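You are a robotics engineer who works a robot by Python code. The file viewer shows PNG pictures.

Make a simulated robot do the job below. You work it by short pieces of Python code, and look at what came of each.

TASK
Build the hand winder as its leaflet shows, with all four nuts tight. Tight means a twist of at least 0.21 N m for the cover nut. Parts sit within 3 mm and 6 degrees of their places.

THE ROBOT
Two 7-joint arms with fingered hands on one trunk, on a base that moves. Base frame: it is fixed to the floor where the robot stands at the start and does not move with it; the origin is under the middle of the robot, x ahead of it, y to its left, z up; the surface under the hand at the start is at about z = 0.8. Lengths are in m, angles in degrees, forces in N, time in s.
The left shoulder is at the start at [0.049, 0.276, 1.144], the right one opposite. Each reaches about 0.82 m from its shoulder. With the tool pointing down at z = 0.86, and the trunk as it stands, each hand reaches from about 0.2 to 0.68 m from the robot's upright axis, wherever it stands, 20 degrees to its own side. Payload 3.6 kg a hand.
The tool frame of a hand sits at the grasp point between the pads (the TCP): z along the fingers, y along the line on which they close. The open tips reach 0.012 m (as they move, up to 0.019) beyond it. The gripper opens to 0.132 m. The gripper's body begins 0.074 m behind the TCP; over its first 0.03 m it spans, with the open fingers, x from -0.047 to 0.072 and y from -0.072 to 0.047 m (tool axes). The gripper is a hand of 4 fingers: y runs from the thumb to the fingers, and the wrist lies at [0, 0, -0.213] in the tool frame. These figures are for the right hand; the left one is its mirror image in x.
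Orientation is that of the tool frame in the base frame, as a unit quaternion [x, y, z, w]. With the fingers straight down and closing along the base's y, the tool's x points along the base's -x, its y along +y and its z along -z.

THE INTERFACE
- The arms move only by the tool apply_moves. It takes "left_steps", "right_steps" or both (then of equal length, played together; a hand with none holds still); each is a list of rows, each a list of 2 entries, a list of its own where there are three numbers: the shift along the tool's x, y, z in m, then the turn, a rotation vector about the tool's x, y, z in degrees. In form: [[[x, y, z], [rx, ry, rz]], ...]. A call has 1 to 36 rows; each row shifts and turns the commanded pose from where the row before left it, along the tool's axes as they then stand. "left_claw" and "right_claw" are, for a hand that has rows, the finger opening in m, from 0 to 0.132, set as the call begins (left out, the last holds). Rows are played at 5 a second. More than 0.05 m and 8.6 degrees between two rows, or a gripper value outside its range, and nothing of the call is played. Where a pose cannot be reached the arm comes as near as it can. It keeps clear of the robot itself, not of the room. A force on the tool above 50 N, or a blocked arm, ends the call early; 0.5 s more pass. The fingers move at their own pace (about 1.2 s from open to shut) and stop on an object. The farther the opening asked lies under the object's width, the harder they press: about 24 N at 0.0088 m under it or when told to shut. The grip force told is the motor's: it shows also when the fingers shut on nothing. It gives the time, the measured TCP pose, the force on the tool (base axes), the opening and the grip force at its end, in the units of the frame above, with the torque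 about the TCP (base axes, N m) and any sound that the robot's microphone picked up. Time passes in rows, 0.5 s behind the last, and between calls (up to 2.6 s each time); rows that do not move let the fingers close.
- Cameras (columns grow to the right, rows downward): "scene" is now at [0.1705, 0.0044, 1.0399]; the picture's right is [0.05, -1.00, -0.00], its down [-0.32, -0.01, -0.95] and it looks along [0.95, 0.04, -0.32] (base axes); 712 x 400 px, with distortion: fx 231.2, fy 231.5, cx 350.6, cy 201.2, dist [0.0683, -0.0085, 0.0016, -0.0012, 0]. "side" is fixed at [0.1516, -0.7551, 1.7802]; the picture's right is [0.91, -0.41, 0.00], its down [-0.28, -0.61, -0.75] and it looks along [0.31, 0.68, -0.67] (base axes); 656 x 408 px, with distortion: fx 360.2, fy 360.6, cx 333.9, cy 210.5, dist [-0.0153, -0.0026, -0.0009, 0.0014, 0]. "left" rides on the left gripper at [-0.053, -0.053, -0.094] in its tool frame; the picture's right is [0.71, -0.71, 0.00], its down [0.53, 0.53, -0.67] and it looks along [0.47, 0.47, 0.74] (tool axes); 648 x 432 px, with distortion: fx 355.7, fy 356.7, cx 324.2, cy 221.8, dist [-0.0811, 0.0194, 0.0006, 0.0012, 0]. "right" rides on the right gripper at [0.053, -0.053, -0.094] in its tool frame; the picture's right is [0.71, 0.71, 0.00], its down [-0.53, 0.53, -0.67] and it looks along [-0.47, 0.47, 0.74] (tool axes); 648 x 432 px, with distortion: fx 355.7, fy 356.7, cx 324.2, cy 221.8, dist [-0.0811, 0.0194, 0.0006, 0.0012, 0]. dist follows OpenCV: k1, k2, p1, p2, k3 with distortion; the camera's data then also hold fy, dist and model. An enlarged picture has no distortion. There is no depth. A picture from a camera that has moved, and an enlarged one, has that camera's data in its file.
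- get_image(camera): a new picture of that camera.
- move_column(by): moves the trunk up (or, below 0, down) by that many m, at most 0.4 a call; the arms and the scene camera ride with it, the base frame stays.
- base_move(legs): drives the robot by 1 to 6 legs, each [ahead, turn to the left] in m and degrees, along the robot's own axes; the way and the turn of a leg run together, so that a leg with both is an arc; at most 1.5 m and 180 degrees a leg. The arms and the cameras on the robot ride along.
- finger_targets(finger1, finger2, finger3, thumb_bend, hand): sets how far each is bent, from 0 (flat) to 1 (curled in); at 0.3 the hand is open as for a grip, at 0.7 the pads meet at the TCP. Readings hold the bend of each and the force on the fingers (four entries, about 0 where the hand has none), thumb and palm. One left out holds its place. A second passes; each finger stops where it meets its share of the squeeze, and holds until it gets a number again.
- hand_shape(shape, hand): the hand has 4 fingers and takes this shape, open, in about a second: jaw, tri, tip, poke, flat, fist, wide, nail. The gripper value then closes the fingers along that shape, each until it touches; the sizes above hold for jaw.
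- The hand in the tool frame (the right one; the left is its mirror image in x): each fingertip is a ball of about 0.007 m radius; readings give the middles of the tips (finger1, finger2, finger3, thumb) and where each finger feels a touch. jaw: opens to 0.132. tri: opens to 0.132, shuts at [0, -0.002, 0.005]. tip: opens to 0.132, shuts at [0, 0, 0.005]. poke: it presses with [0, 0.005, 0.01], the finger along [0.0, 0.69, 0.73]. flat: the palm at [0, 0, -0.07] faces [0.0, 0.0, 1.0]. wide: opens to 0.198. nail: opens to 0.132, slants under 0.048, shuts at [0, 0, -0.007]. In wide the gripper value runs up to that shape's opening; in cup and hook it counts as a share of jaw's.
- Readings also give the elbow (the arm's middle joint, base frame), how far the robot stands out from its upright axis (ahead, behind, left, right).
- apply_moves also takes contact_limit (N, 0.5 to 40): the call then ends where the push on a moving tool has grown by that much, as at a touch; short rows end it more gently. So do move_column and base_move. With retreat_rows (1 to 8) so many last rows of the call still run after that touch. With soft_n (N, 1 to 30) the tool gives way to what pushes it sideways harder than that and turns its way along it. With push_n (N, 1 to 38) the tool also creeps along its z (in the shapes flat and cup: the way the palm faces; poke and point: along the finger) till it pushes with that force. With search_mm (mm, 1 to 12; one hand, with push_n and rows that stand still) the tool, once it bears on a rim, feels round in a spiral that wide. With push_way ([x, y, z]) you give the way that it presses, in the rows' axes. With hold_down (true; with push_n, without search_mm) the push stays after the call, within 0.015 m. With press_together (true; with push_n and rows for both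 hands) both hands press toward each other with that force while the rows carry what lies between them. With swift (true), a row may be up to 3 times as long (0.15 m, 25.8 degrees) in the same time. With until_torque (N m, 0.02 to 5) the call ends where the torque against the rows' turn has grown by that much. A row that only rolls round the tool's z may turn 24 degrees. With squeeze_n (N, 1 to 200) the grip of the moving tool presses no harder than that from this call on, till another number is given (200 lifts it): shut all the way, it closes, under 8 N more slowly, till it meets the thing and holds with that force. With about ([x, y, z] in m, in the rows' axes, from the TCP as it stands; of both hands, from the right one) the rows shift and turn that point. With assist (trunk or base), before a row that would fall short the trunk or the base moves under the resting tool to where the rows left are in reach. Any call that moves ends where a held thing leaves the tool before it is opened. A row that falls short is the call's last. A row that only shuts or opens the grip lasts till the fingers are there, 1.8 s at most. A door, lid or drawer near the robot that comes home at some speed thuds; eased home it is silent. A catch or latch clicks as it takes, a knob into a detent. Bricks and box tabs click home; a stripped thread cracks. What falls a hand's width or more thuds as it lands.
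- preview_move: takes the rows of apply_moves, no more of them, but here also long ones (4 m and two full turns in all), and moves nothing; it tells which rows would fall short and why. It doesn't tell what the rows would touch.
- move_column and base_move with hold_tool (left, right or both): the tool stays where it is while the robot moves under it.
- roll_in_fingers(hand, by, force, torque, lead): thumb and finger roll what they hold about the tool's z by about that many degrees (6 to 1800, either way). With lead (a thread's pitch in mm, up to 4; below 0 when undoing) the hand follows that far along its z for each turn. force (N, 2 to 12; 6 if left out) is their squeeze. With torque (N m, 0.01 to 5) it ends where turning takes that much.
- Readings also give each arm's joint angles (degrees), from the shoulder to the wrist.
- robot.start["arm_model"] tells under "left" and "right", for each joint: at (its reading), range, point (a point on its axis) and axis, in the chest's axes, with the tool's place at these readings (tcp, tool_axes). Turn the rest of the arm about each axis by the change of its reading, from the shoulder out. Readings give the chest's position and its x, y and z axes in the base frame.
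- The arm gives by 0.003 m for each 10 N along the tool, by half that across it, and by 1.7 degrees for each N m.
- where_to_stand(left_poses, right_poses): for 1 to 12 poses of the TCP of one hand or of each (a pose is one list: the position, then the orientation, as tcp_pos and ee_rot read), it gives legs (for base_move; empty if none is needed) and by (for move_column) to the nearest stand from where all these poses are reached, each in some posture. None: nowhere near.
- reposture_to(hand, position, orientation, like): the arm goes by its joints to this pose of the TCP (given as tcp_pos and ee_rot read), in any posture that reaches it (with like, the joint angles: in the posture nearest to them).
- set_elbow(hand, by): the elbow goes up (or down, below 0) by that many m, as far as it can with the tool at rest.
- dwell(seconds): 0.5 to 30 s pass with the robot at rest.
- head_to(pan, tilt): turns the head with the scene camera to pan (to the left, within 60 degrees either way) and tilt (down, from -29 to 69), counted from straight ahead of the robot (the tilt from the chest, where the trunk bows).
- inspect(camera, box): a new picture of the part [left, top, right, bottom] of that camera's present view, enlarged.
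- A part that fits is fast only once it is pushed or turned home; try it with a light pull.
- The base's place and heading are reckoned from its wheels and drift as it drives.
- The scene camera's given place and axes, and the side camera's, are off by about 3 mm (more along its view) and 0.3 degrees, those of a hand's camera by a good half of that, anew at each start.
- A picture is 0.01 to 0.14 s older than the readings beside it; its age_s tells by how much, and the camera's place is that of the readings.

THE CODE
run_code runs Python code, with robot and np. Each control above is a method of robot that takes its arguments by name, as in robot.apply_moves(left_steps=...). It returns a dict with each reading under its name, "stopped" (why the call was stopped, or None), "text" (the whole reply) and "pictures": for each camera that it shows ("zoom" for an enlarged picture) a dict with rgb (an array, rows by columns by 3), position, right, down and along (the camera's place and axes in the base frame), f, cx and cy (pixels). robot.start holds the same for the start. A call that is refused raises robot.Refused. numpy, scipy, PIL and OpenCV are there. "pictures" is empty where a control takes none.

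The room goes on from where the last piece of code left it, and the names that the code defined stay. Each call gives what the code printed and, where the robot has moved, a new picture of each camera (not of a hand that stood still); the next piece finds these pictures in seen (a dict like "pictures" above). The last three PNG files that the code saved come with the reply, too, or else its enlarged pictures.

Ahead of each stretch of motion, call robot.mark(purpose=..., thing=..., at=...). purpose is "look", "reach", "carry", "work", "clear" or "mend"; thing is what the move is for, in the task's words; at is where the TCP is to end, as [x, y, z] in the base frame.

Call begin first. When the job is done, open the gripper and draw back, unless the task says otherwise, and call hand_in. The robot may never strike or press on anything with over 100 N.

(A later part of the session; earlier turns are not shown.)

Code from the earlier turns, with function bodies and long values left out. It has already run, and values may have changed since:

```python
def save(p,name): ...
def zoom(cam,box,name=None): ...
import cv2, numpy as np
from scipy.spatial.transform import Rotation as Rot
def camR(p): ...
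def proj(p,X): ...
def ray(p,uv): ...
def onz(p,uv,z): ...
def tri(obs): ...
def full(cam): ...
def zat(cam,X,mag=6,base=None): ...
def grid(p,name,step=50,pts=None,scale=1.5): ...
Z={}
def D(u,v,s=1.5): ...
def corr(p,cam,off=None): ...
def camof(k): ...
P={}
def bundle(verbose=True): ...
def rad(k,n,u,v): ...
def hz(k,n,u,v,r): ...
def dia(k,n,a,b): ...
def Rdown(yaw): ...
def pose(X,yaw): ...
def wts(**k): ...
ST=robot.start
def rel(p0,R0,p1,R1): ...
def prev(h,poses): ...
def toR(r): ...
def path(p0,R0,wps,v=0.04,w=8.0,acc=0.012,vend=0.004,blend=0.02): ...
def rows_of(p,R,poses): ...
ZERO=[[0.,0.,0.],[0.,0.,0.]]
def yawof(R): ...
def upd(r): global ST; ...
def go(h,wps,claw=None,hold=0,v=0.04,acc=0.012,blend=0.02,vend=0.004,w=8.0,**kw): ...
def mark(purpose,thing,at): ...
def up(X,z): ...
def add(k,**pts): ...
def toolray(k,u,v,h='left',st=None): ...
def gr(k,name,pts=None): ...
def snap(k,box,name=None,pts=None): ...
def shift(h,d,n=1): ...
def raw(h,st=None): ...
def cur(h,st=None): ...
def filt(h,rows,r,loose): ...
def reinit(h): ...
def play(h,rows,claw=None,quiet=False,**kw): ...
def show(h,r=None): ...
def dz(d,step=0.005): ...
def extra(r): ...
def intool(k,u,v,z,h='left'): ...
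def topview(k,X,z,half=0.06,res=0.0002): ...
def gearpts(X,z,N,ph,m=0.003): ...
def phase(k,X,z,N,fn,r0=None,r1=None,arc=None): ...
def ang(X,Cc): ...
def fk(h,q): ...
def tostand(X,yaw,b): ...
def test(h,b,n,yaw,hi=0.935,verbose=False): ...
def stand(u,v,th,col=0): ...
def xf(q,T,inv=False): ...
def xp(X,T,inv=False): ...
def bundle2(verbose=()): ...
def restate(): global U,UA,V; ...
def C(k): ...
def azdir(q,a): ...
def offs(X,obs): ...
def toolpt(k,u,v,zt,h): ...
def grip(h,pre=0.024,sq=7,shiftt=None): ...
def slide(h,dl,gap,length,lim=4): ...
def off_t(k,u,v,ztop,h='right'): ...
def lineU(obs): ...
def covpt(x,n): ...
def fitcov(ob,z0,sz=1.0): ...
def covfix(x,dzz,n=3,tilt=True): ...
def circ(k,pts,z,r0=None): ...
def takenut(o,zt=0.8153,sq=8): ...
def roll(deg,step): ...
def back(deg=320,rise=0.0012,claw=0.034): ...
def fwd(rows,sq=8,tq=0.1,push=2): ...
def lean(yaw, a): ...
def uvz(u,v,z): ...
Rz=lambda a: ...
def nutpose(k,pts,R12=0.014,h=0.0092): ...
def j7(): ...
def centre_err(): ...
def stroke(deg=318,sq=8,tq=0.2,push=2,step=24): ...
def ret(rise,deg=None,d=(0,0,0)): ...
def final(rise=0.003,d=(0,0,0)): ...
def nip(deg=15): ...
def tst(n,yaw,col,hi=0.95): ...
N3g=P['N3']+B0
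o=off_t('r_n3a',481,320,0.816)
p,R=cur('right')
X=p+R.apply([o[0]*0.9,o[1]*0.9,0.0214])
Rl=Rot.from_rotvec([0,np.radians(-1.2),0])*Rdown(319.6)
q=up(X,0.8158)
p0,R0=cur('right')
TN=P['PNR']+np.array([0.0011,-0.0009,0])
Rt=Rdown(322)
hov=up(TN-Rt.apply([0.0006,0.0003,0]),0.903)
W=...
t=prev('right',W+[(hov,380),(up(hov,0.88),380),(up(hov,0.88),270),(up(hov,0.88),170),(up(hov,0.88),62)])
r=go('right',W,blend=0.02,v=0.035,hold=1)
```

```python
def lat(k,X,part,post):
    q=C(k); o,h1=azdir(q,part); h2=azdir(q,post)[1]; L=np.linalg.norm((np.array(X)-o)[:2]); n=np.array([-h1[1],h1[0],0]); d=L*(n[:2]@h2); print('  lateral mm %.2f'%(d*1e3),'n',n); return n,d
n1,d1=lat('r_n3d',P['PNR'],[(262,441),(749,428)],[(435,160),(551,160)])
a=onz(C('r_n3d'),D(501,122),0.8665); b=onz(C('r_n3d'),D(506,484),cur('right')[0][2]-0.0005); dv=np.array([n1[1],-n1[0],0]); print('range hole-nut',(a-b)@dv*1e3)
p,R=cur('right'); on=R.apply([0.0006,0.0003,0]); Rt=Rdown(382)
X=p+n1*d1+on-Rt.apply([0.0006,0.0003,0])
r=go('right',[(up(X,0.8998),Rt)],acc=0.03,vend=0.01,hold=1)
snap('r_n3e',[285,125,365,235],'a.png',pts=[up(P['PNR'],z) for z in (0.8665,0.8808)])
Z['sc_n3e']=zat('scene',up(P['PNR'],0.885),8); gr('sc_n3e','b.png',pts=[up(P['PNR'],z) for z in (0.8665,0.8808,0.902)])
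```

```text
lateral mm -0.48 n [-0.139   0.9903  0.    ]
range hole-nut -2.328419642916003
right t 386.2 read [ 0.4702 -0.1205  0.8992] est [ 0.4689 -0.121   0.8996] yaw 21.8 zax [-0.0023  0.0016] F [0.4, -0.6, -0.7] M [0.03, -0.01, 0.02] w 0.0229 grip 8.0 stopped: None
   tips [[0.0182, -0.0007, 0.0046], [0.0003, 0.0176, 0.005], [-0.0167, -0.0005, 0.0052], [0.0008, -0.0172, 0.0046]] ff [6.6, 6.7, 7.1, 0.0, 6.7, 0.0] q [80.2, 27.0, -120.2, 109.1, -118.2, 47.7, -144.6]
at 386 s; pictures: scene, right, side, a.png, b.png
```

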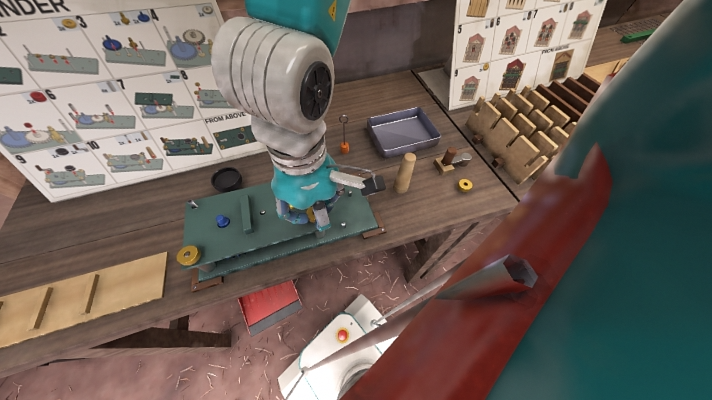

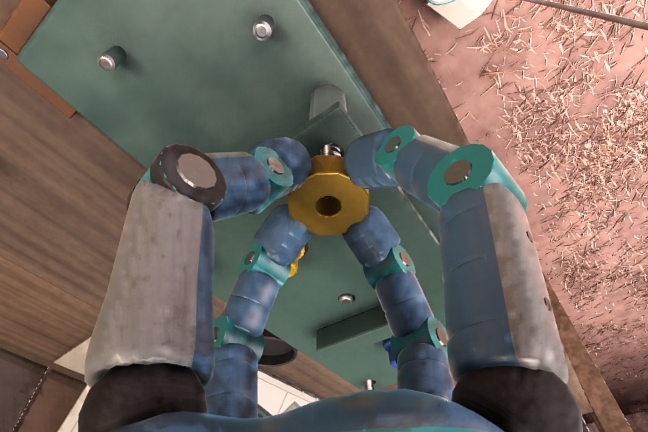

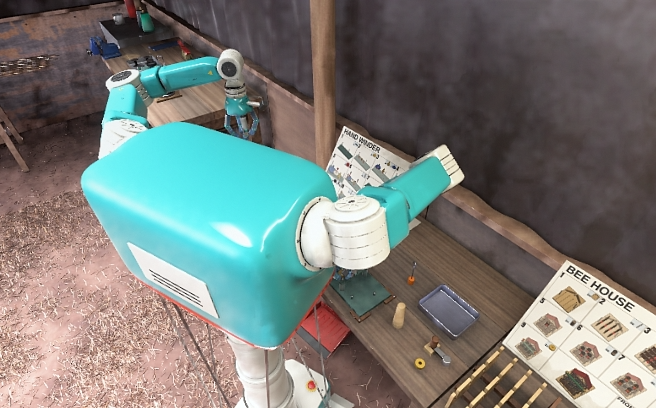

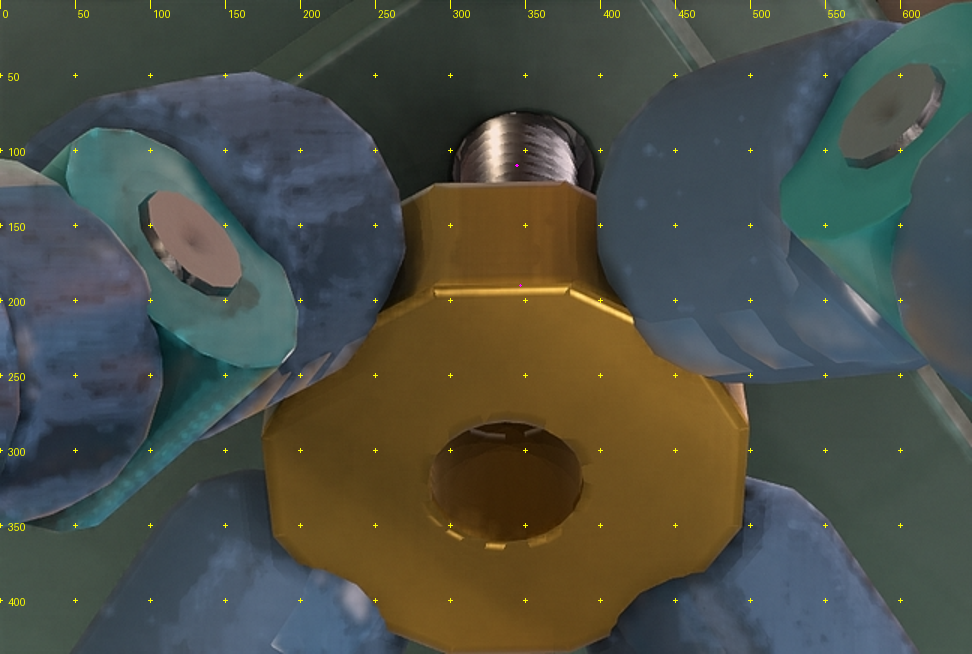

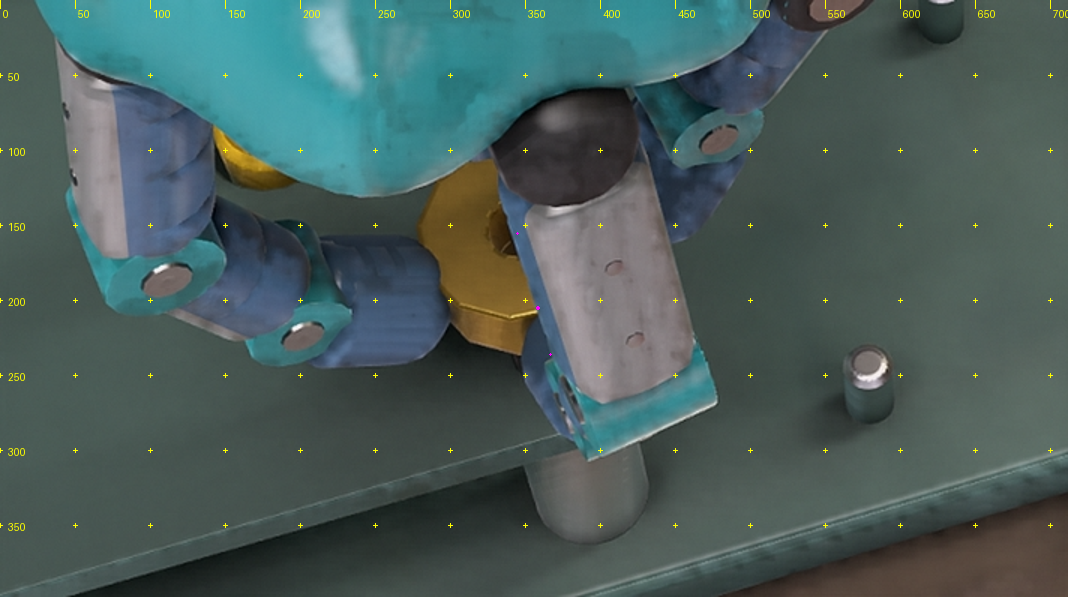

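```python
n2,d2=lat('r_n3e',P['PNR'],[(262,441),(749,428)],[(459,172),(579,172)])
s=np.linalg.solve(np.array([n1[:2],n2[:2]]),[0,d2]); print(s*1e3)
r=play('right',shift('right',[s[0],s[1],-0.0008],1)+[ZERO]+shift('right',[0,0,-0.017],8),contact_limit=4)
print(r['right_touch'])
snap('r_n3f',[285,125,365,235],'a.png',pts=[up(P['PNR'],z) for z in (0.8665,0.8808)])
```

```text
lateral mm 1.26 n [-0.9277  0.3732  0.    ]
[-1.4422 -0.2025]
   >> stopped in row 10 (right hand): the force on the tool changed by as much as was asked; the commanded pose now lies on the row's line, as far along as the tool got
right t 388.9 read [ 0.4693 -0.121   0.8853] est [ 0.469  -0.1211  0.8853] yaw 21.8 zax [-0.0027  0.0035] F [-2.1, 1.4, 2.6] M [0.01, -0.02, -0.01] w 0.0231 grip 7.9 stopped: stopped in row 10 (right hand): the force on the tool changed by as much as was asked; the commanded pose now lies on the row's line, as far along as the tool got
   tips [[0.0179, 0.0002, 0.0037], [0.0003, 0.0176, 0.005], [-0.0167, -0.0005, 0.0052], [0.0008, -0.0172, 0.0046]] ff [7.5, 8.0, 7.1, 0.1, 6.7, 0.1] q [78.3, 25.9, -120.7, 106.8, -119.4, 47.1, -144.6]
[[0.013, 0.0, 0.0041], [-0.0007, 0.0146, 0.0056], [-0.0129, -0.0006, 0.005], [0.0, -0.0116, 0.0058]]
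at 389 s; pictures: scene, right, side, a.png
```

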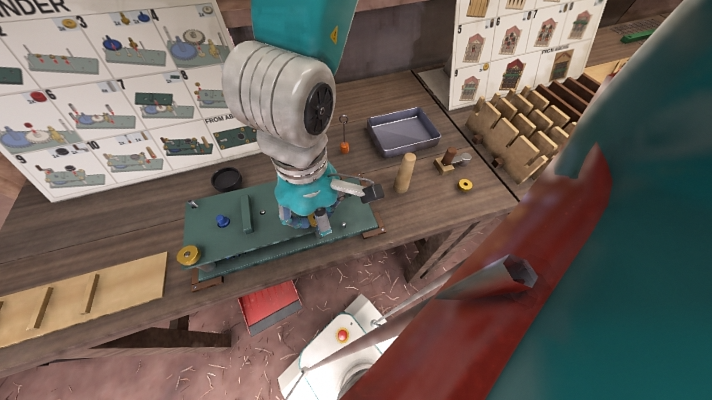

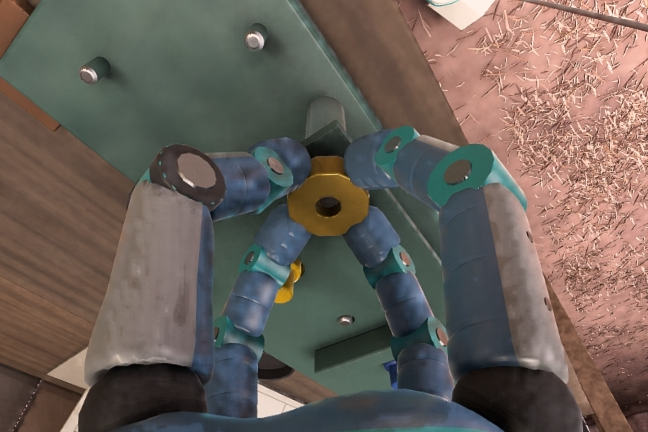

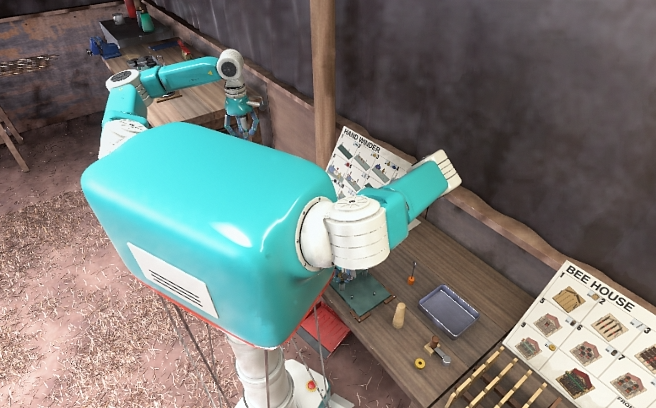

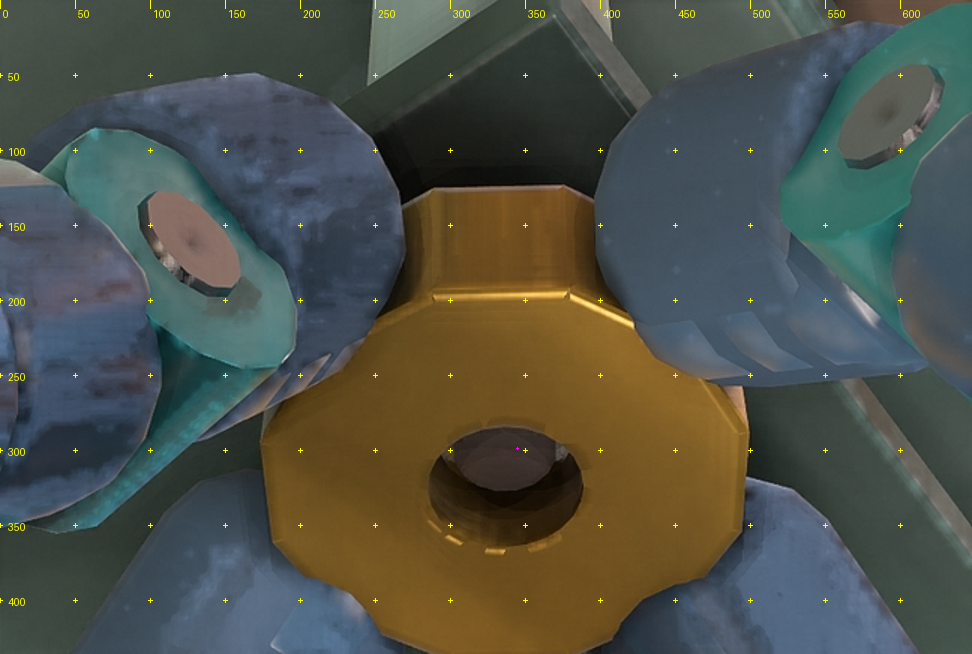

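```python
mark('work','nut',up(cur('right')[0],0.881))
t=cur('right')[1].inv().apply([-0.0009,0.0003,0])
print(prev('right',[(cur('right')[0],382),(cur('right')[0],280),(cur('right')[0],180),(cur('right')[0],76)]).split('\n')[0])
r=play('right',[[[float(x) for x in t],[0.,0.,8.]]]+roll(288,24)+roll(10,10),push_n=3,until_torque=0.2)
print('   centre err mm',centre_err()*1e3,'touch z',[t and t[2] for t in r['right_touch']])
snap('r_n3f',[272,150,380,240],'a.png')
```

```text
every row is in reach
right t 392.7 read [ 0.4677 -0.1217  0.8835] est [ 0.4679 -0.121   0.8835] yaw 75.6 zax [-0.0053  0.0035] F [-0.7, 4.1, 2.4] M [0.03, 0.0, 0.06] w 0.0231 grip 7.7 stopped: None
   tips [[0.0171, -0.0004, 0.004], [-0.0006, 0.018, 0.0035], [-0.0167, -0.0005, 0.0052], [0.0008, -0.0172, 0.0046]] ff [6.4, 7.5, 7.6, 0.1, 6.4, 0.1] q [18.8, 21.9, -52.8, 106.4, -151.7, 98.1, 112.1]
   centre err mm [-0.4368 -0.096   0.0008] touch z [0.0038, 0.0037, 0.0044, 0.0047]
at 393 s; pictures: scene, right, side, a.png
```

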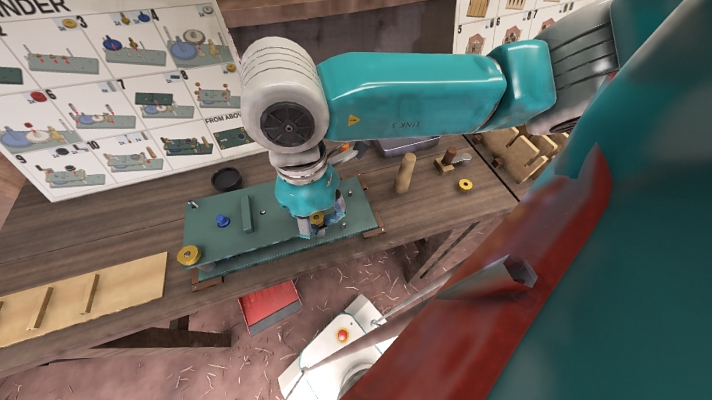

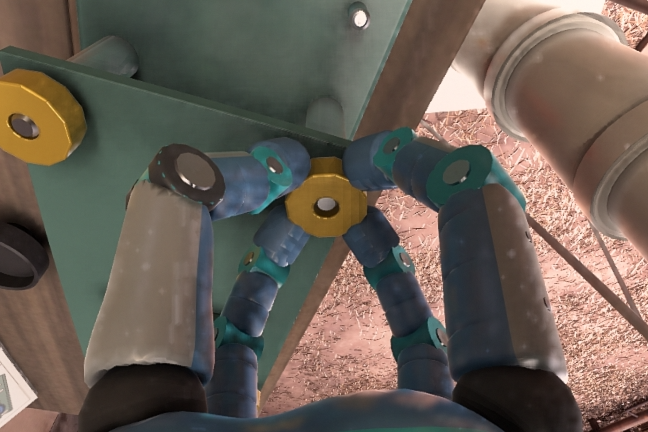

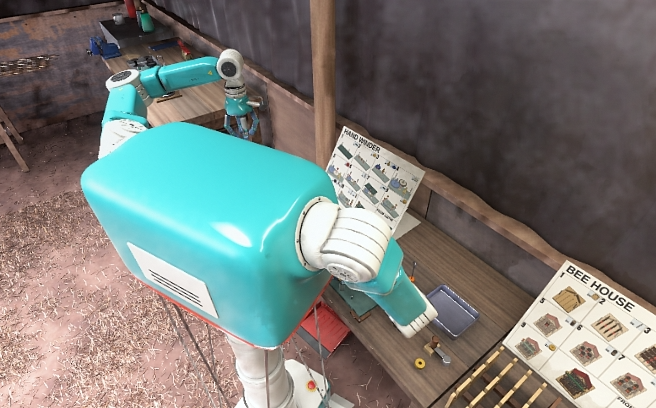

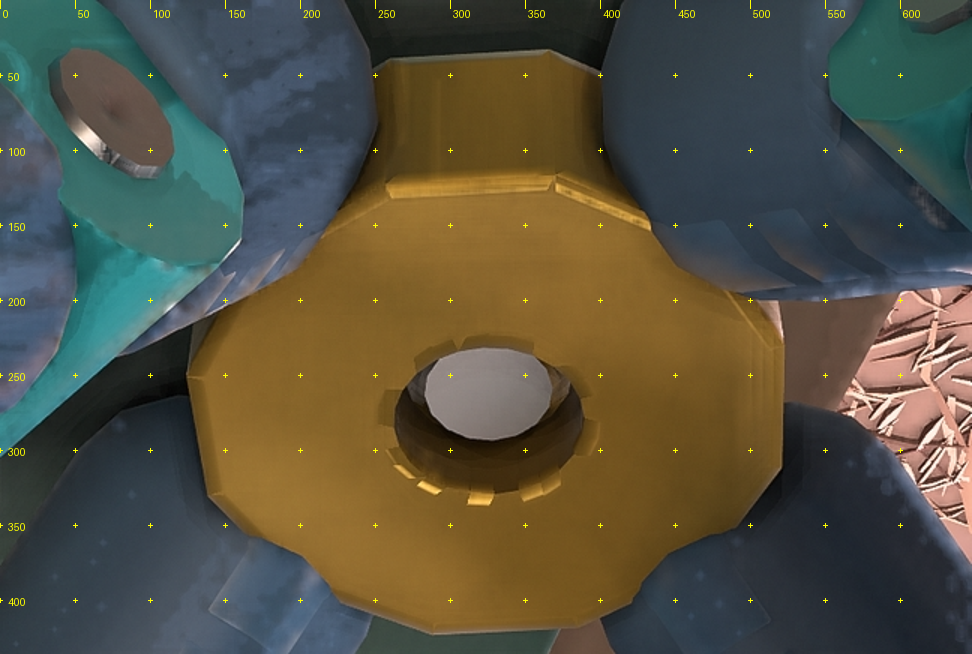

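```python
print(ST['right_elbow'],[l for l in r['text'].split('\n') if 'allow' in l])
Z['sd_el']=zat('side',np.array([0.55,-0.35,0.95]),3); gr('sd_el','c.png')
```

```text
[0.4906, -0.4101, 1.0818] ["right joints allow a turn about the tool's z of: [70.0, -360.0]"]
at 393 s; pictures: c.png
```

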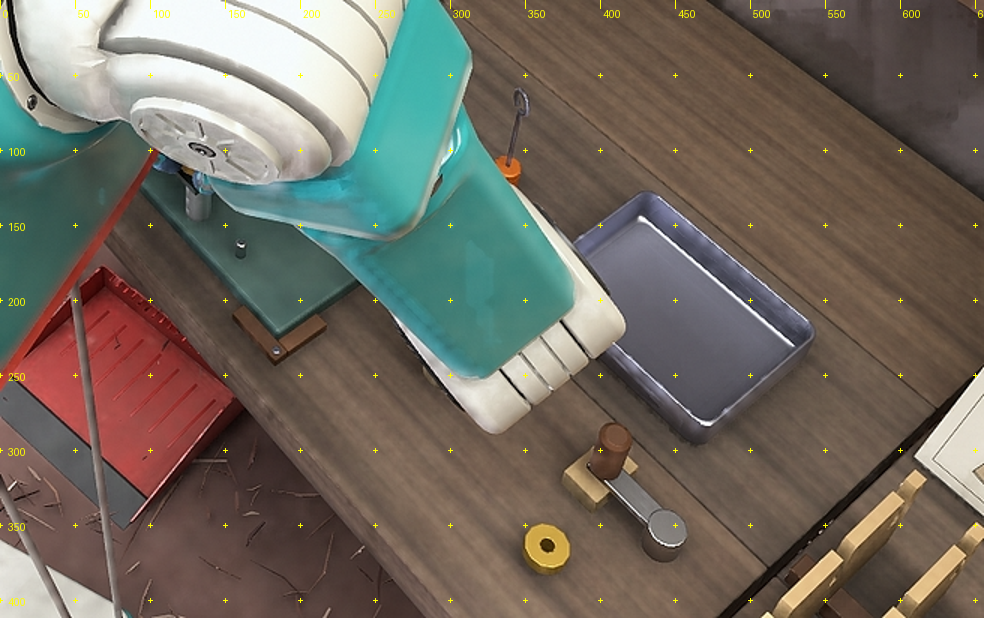

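```python
p=cur('right')[0]
t=prev('right',[(p,180),(p,290),(p,394)]).split('\n')[0]; print(t)
if t.startswith('every'):
    ret(0.0015,d=(0,0.0005,0)); show('right'); r=stroke(); print(ST['right_elbow'])
    if not r['stopped']:
        ret(0.0015); r=stroke(); print(ST['right_elbow'])
    snap('r_n3f',[272,150,380,240],'a.png')
```

```text
every row is in reach
right t 397.0 read [ 0.468  -0.1199  0.8845] est [ 0.4679 -0.1204  0.8848] yaw 33.7 zax [0. 0.] F [-0.4, 0.6, -0.3] M [-0.03, 0.02, -0.02] w 0.0347 grip 0.1 stopped: None
   tips [[0.0241, 0.0, 0.0054], [0.0003, 0.0235, 0.0047], [-0.0228, 0.0009, 0.0051], [-0.0007, -0.023, 0.0054]] ff [0.1, 0.0, 0.1, 0.1, 0.0, 0.0] q [82.9, 22.3, -126.1, 106.3, -118.4, 41.6, -152.3]
right t 402.4 read [ 0.4677 -0.121   0.8812] est [ 0.4679 -0.1205  0.8812] yaw 75.6 zax [0. 0.] F [-1.5, 0.4, 2.1] M [-0.01, 0.01, 0.03] w 0.023 grip 7.7 stopped: None
   tips [[0.0168, -0.0002, 0.0046], [0.0008, 0.0169, 0.004], [-0.0166, 0.0, 0.0048], [0.0, -0.0169, 0.0055]] ff [8.0, 6.8, 8.3, 0.0, 6.6, 0.0] q [20.7, 23.1, -55.2, 106.0, -150.0, 96.7, 114.3]
   centre err mm [-0.0246 -0.0969 -0.0001] touch z [0.0052, 0.0044, 0.0051, 0.0048]
[0.5021, -0.4127, 1.0872]
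right t 412.1 read [ 0.4678 -0.1203  0.8805] est [ 0.4679 -0.1206  0.8805] yaw 75.7 zax [ 0.0009 -0.0044] F [0.0, -1.1, 2.4] M [-0.01, 0.02, 0.03] w 0.0231 grip 6.2 stopped: None
   tips [[0.0172, -0.0002, 0.005], [-0.0002, 0.0184, 0.0053], [-0.0163, 0.0007, 0.0059], [-0.0001, -0.0167, 0.005]] ff [5.7, 4.1, 5.4, 0.0, 5.6, 0.0] q [21.2, 23.3, -55.9, 105.7, -149.6, 96.3, 114.8]
   centre err mm [-0.9345 -0.2274  0.0009] touch z [0.0046, 0.0048, 0.0049, 0.005]
[0.502, -0.4064, 1.0917]
at 412 s; pictures: scene, right, side, a.png
```

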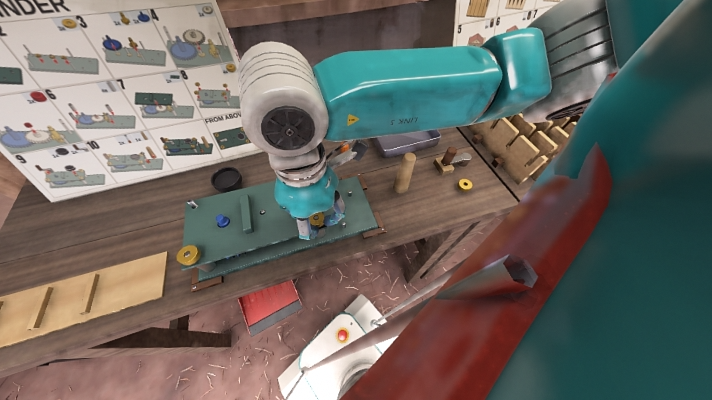

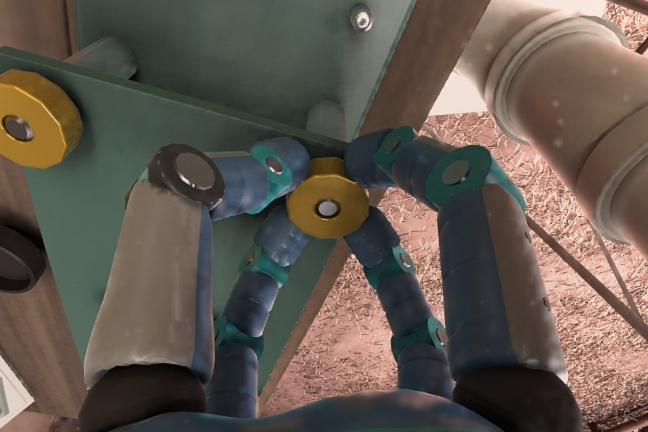

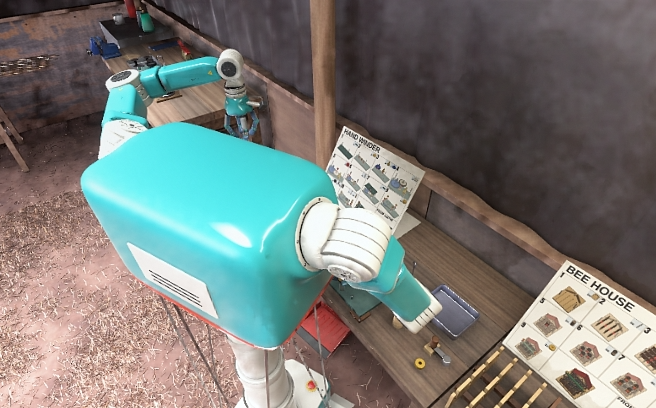

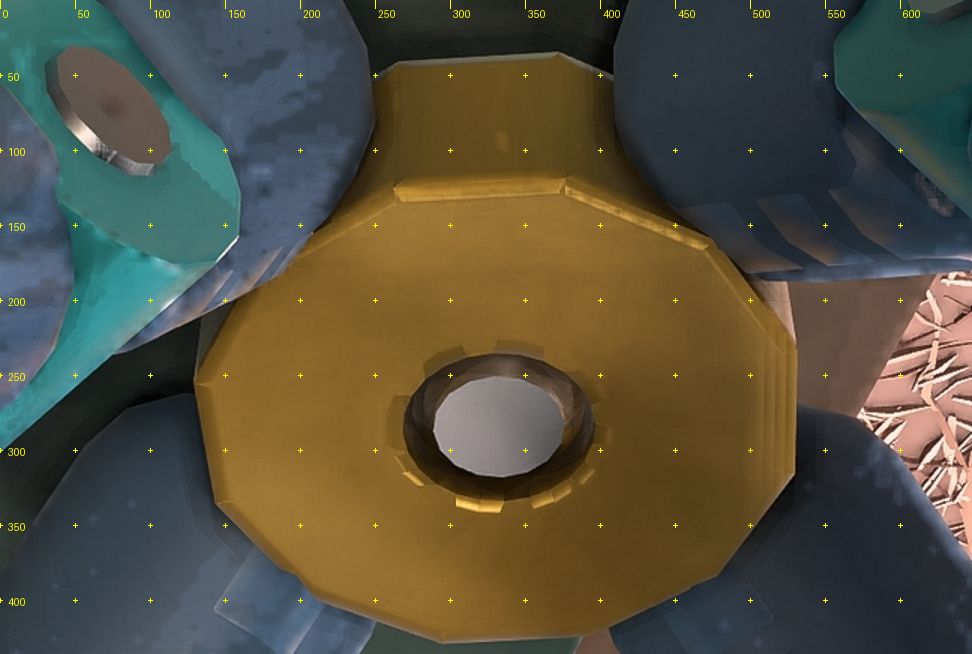

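```python
def final(rise=0.002,d=(0,0,0)):
    ret(rise,deg=280,d=d); y0=yawof(cur('right')[1])
    r=play('right',[ZERO]*2+roll(10,10)+roll(120,24)+roll(120,12),claw=0,squeeze_n=16,until_torque=0.22)
    print('   turned',(y0-yawof(cur('right')[1]))%360,'touch z',[t and t[2] for t in r['right_touch']]); return r
def nip(deg=24):
    snap('r_t1',[272,150,380,240],'a.png')
    r=play('right',roll(deg,4.8)+[ZERO]*2,until_torque=0.45)
    snap('r_t2',[272,150,380,240],'b.png'); print('   moment',r['right_moment'],r.get('right_mean force'),[t and t[2] for t in r['right_touch']]); return r
r=final(0.002,(-0.0003,0,0))
if r['stopped']: r=nip(24)
```

```text
>> stopped in row 16 (right hand): the torque grew by the amount asked; the commanded pose is now the measured one
right t 420.8 read [ 0.4684 -0.1201  0.8794] est [ 0.4676 -0.1205  0.8794] yaw 137.4 zax [0.0007 0.0019] F [-1.2, -1.3, 0.9] M [0.02, -0.03, 0.05] w 0.0231 grip 16.0 stopped: stopped in row 16 (right hand): the torque grew by the amount asked; the commanded pose is now the measured one
   tips [[0.0171, 0.0002, 0.0049], [0.0001, 0.0165, 0.0049], [-0.0175, 0.0003, 0.0037], [0.0003, -0.0158, 0.0041]] ff [14.5, 14.8, 14.6, 0.0, 13.9, 0.0] q [34.7, 30.6, -71.6, 106.4, -138.3, 86.1, 66.7]
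   turned 218.4020932210086 touch z [0.0055, 0.0049, 0.0034, 0.0042]
right t 423.9 read [ 0.4685 -0.12    0.8795] est [ 0.4677 -0.1204  0.8795] yaw 114.1 zax [-0.0055 -0.0012] F [-1.1, -1.1, 0.1] M [-0.02, -0.03, 0.32] w 0.0231 grip 16.0 stopped: None
   tips [[0.0171, 0.0002, 0.0049], [0.0001, 0.0165, 0.0049], [-0.0175, 0.0003, 0.0037], [0.0003, -0.0158, 0.0041]] ff [14.8, 15.3, 14.2, 0.0, 13.7, 0.0] q [30.0, 28.5, -65.9, 106.0, -141.4, 90.0, 85.5]
   moment [-0.02, -0.03, 0.32] [-0.92, -1.06, 0.14] [0.0047, 0.0042, 0.0036, 0.0041]
at 424 s; pictures: scene, right, side, a.png, b.png
```

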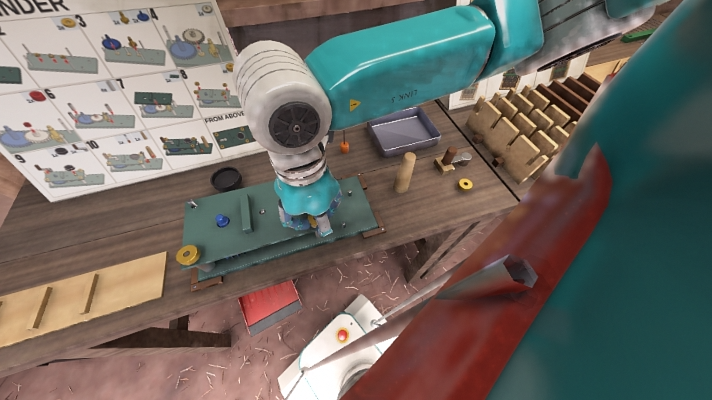

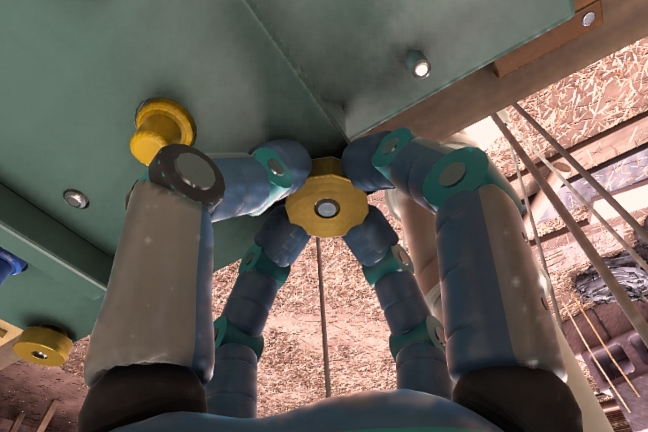

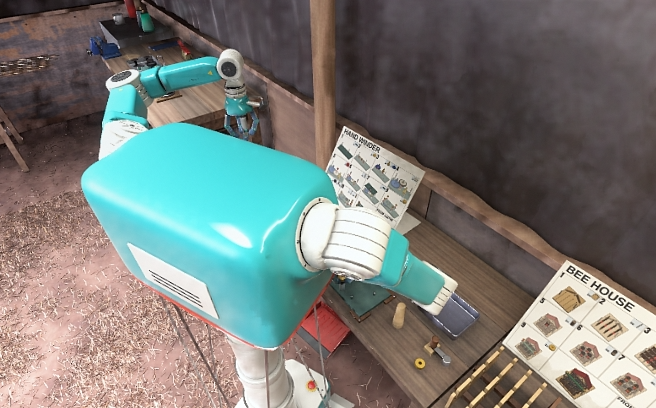

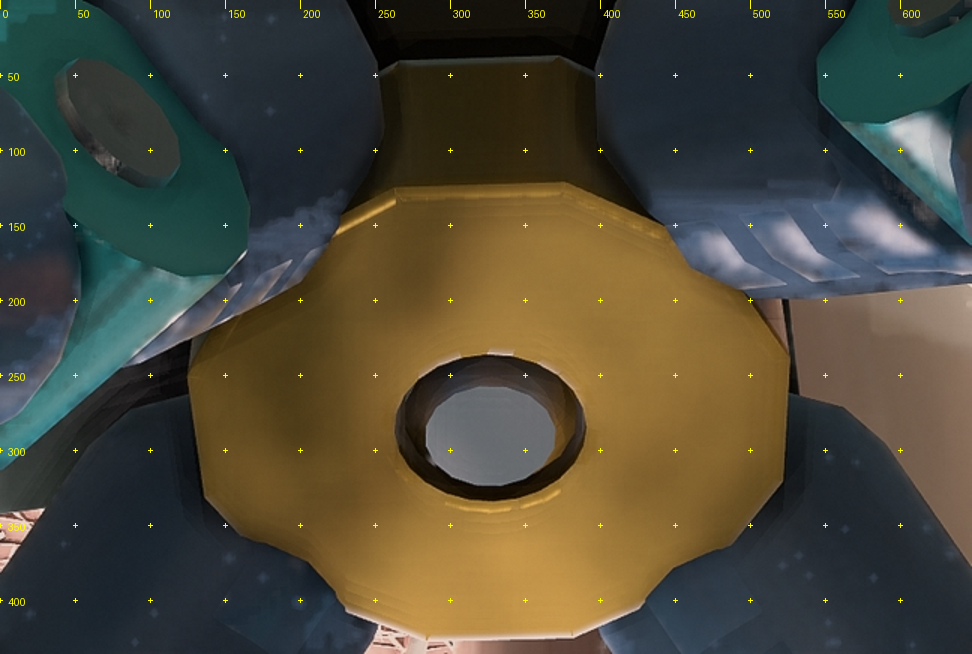

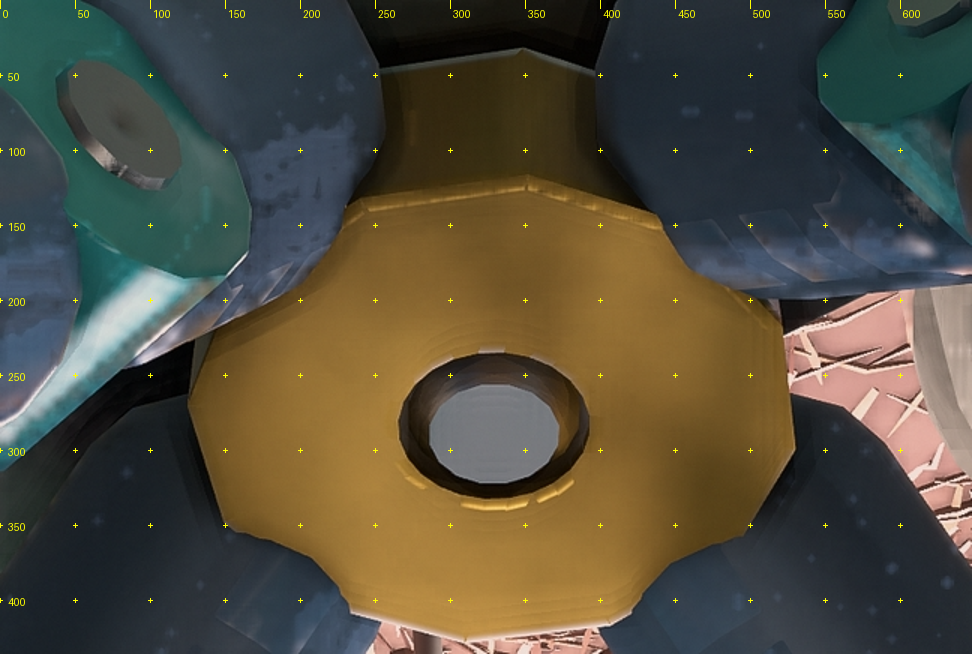

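```python
p0,R0=cur('right'); y0=yawof(R0)%360
N4g=P['N4']+np.array([0.0015,-0.0009,0])
W=[(up(p0,0.905),y0),(np.array([0.472,-0.24,0.93]),210),(np.array([0.515,-0.395,0.92]),310),(up(N4g,0.88),337),(up(N4g,0.838),337)]
t=prev('right',W+[(up(N4g,0.814),337)]); print(t)
if t.startswith('every'):
    mark('clear','nut',up(p0,0.905))
    play('right',[ZERO],claw=0.044,quiet=True)
    mark('reach','nut',up(N4g,0.8153))
    r=go('right',W,blend=0.02,hold=1,w=12,v=0.04,swift=True)
    print(ST['right_elbow'])
    snap('r_n4a',[220,70,430,280],'a.png',pts=[P['N4']])
```

```text
every row is in reach
right fingertips at the last pose, as now bent (base frame): [[0.538, -0.426, 0.809], [0.561, -0.417, 0.809], [0.57, -0.439, 0.81], [0.548, -0.447, 0.81]]
right t 430.7 read [ 0.553  -0.4329  0.8368] est [ 0.5537 -0.4327  0.8372] yaw -23.2 zax [-0.0012  0.0043] F [0.2, 0.0, 0.3] M [-0.01, 0.01, -0.02] w 0.0447 grip 0.0 stopped: None
   tips [[0.0288, 0.0001, 0.0051], [0.0002, 0.0274, 0.0048], [-0.028, 0.0006, 0.005], [-0.0002, -0.028, 0.0057]] ff [0.1, 0.0, 0.1, 0.0, 0.0, 0.0] q [45.2, 76.7, -117.2, 115.6, -151.5, 33.9, -124.7]
[0.6153, -0.5588, 1.3032]
at 431 s; pictures: scene, right, side, a.png
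```

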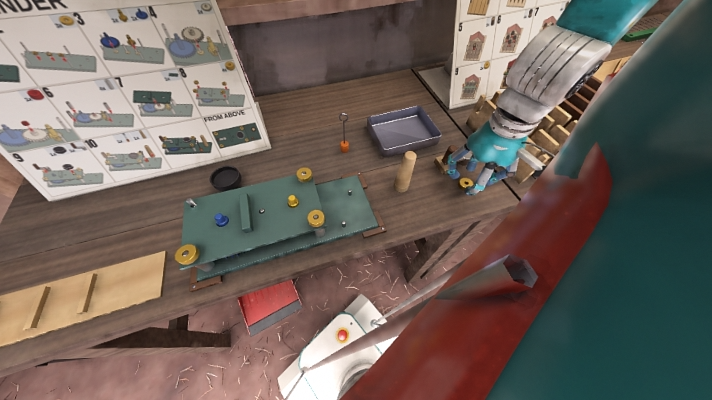

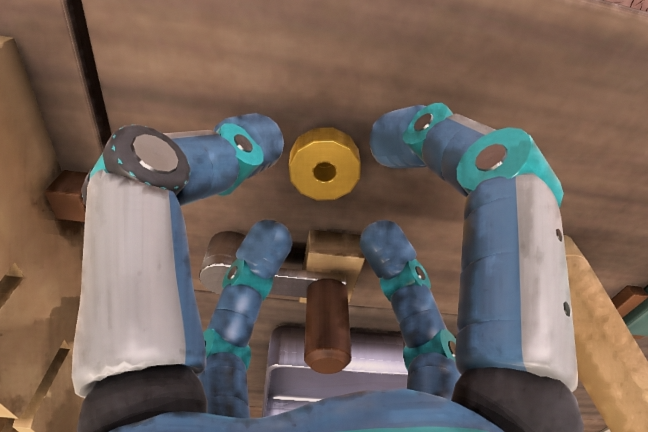

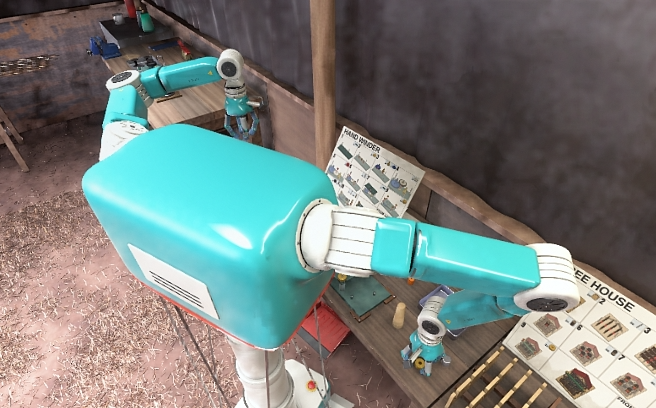

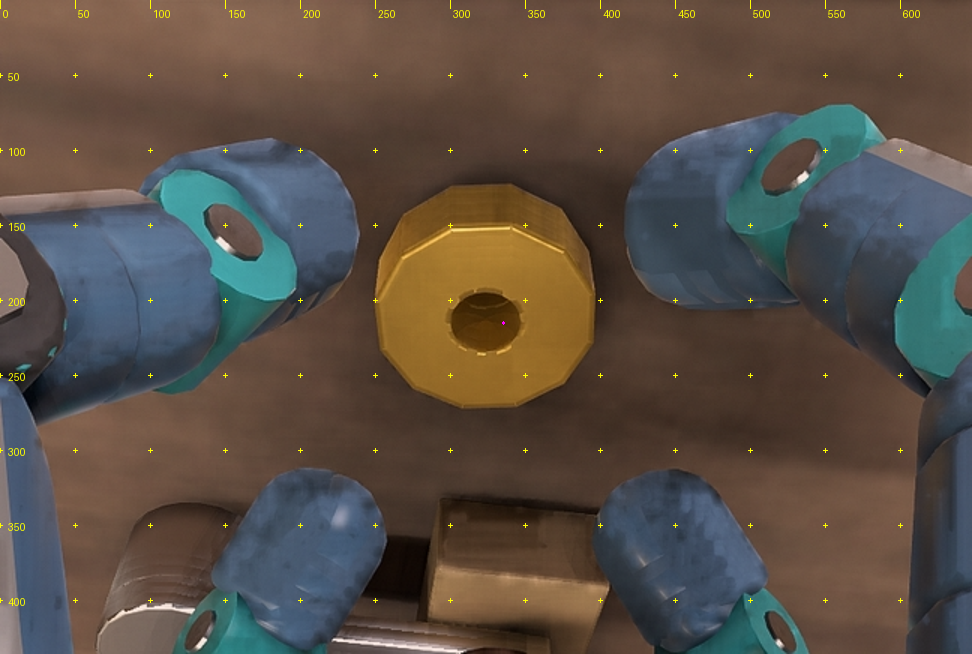

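```python
o=off_t('r_n4a',485,322,0.816); print(o*1e3)
bc=[off_t('r_n4a',u,v,0.801) for u,v in ((440,500),(608,517))]; print(np.round(np.array(bc)*1e3,1))
snap('r_ck0',[170,200,410,390],'c.png',pts=[P['CRK'],P['CRH']])
ok=min(np.linalg.norm(b[:2]-o[:2]) for b in bc)>0.04
if ok:
    r=takenut([o[0]*0.9,o[1]*0.9],zt=0.8158)
    snap('r_n4b',[272,150,380,240],'a.png')
```

```text
[-1.5208  0.8323 21.2415]
[[-38.   27.   36.2]
 [-21.4  49.1  36.2]]
right t 433.8 read [ 0.5574 -0.4335  0.8149] est [ 0.5563 -0.4331  0.8152] yaw -23.2 zax [-0.0012  0.0043] F [-0.2, 1.3, -0.2] M [-0.02, -0.02, 0.0] w 0.0224 grip 8.2 stopped: None
   tips [[0.0182, 0.0007, 0.0046], [-0.0001, 0.018, 0.0054], [-0.0172, -0.0004, 0.0056], [0.0001, -0.017, 0.0048]] ff [6.8, 6.8, 6.7, 0.0, 6.8, 0.1] q [43.2, 73.4, -116.4, 110.9, -151.8, 32.4, -124.1]
[[0.0139, 0.0004, 0.0051], [0.0001, 0.0134, 0.0053], [-0.0125, 0.0002, 0.0053], [-0.0005, -0.0126, 0.005]]
at 434 s; pictures: scene, right, side, c.png, a.png
```

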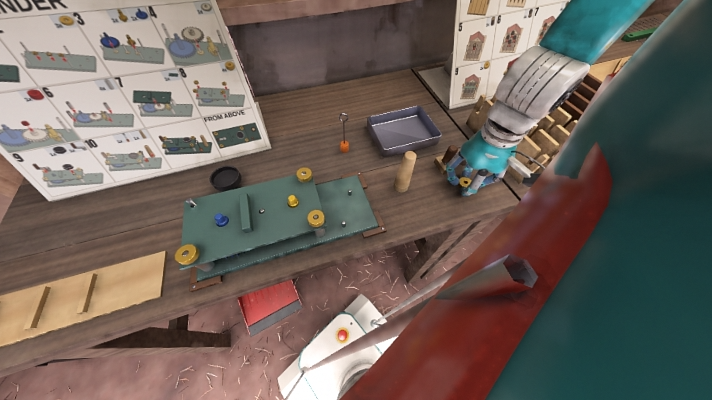

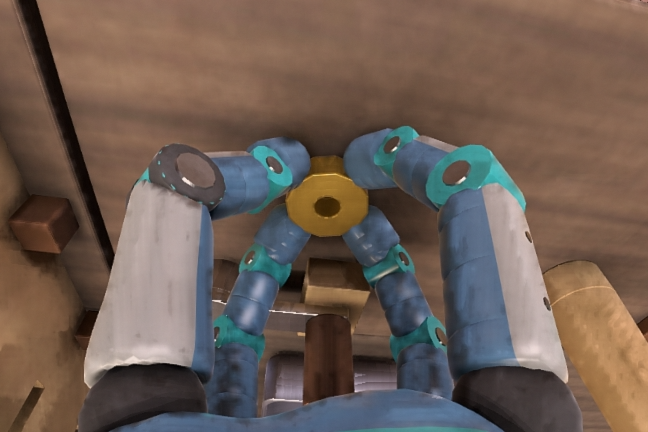

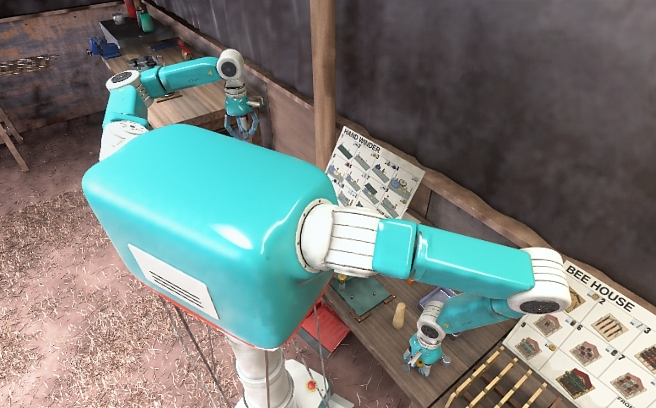

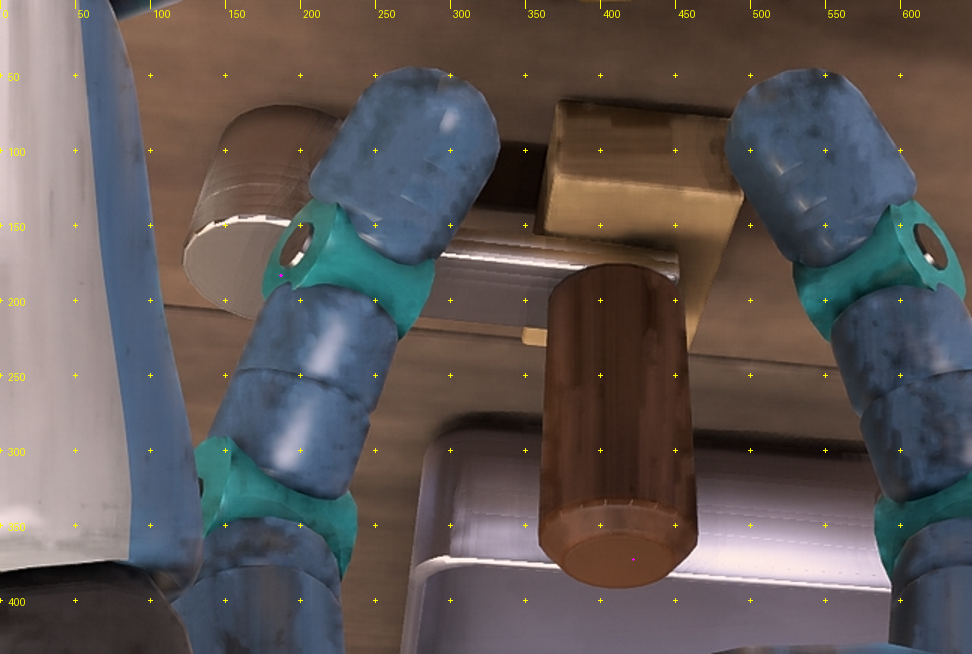

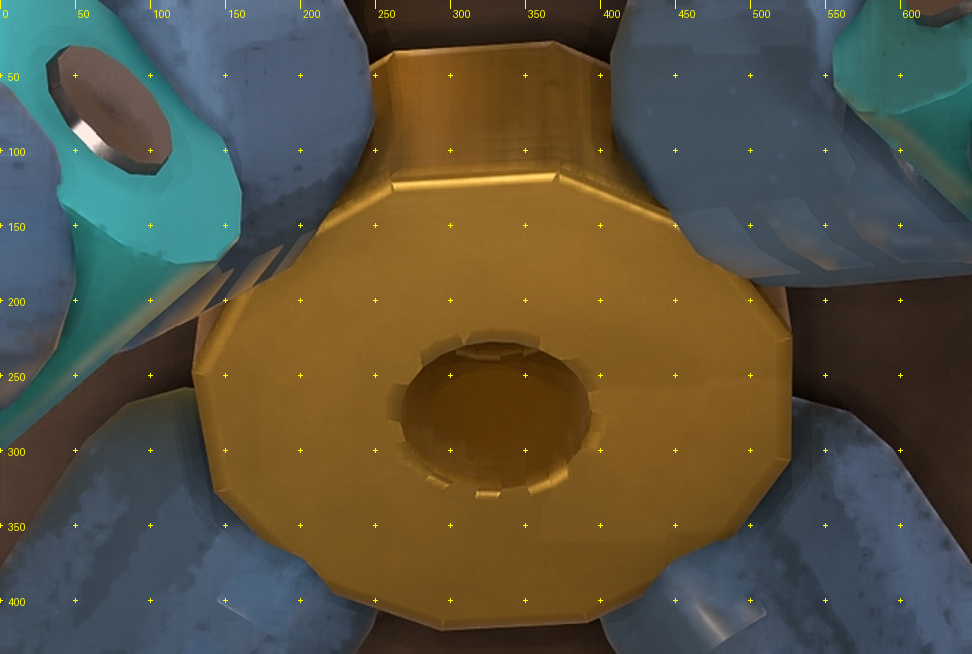

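```python
p0,R0=cur('right')
TF=P['PFL']+np.array([0.001,-0.0008,0]); Rt=Rdown(305); ONUT=np.array([0.0004,0.0005,0])
hov=up(TF-Rt.apply(ONUT),0.903)
W=[(up(p0-[0.002,0,0],0.84),R0),(up(p0+[-0.025,0.01,0],0.895),R0),(np.array([0.495,-0.29,0.93]),330),(up(hov-[0.005,0.03,0],0.925),307),(up(hov,0.912),Rt),(hov,Rt)]
t=prev('right',W+[(hov,365),(up(hov,0.88),365),(up(hov,0.88),260),(up(hov,0.88),160),(up(hov,0.88),47)]); print(t)
mark('carry','nut',up(hov,0.885))
r=go('right',W,blend=0.025,v=0.04,hold=1)
snap('r_n4d',[285,125,365,235],'a.png',pts=[up(P['PFL'],z) for z in (0.8665,0.8808)])
Z['sc_n4d']=zat('scene',up(P['PFL'],0.885),8); gr('sc_n4d','b.png',pts=[up(P['PFL'],z) for z in (0.8665,0.8808,0.902)])
```

```text
right hand would fall short: row 7, 8 (row 7: joint 7 at its end (1 is at the shoulder); short by 0.0 m and 3.0 degrees; another posture of the arm reaches the last pose; with assist the robot looks for a place from which the rows are in reach)
right fingertips at the last pose, as now bent (base frame): [[0.508, 0.075, 0.875], [0.507, 0.101, 0.875], [0.532, 0.101, 0.875], [0.533, 0.077, 0.875]]
right t 438.3 read [0.5183 0.0877 0.9029] est [0.5189 0.0877 0.9029] yaw -54.9 zax [0.0054 0.0017] F [0.0, 0.5, 0.0] M [0.01, -0.02, -0.05] w 0.0223 grip 8.3 stopped: None
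   tips [[0.0164, 0.0002, 0.0047], [-0.0001, 0.018, 0.0054], [-0.0172, -0.0004, 0.0056], [0.0001, -0.017, 0.0048]] ff [6.6, 6.7, 6.7, 0.0, 6.9, 0.0] q [67.9, 2.1, -85.2, 49.0, -105.5, 68.5, -115.9]
at 438 s; pictures: scene, right, side, a.png, b.png
```

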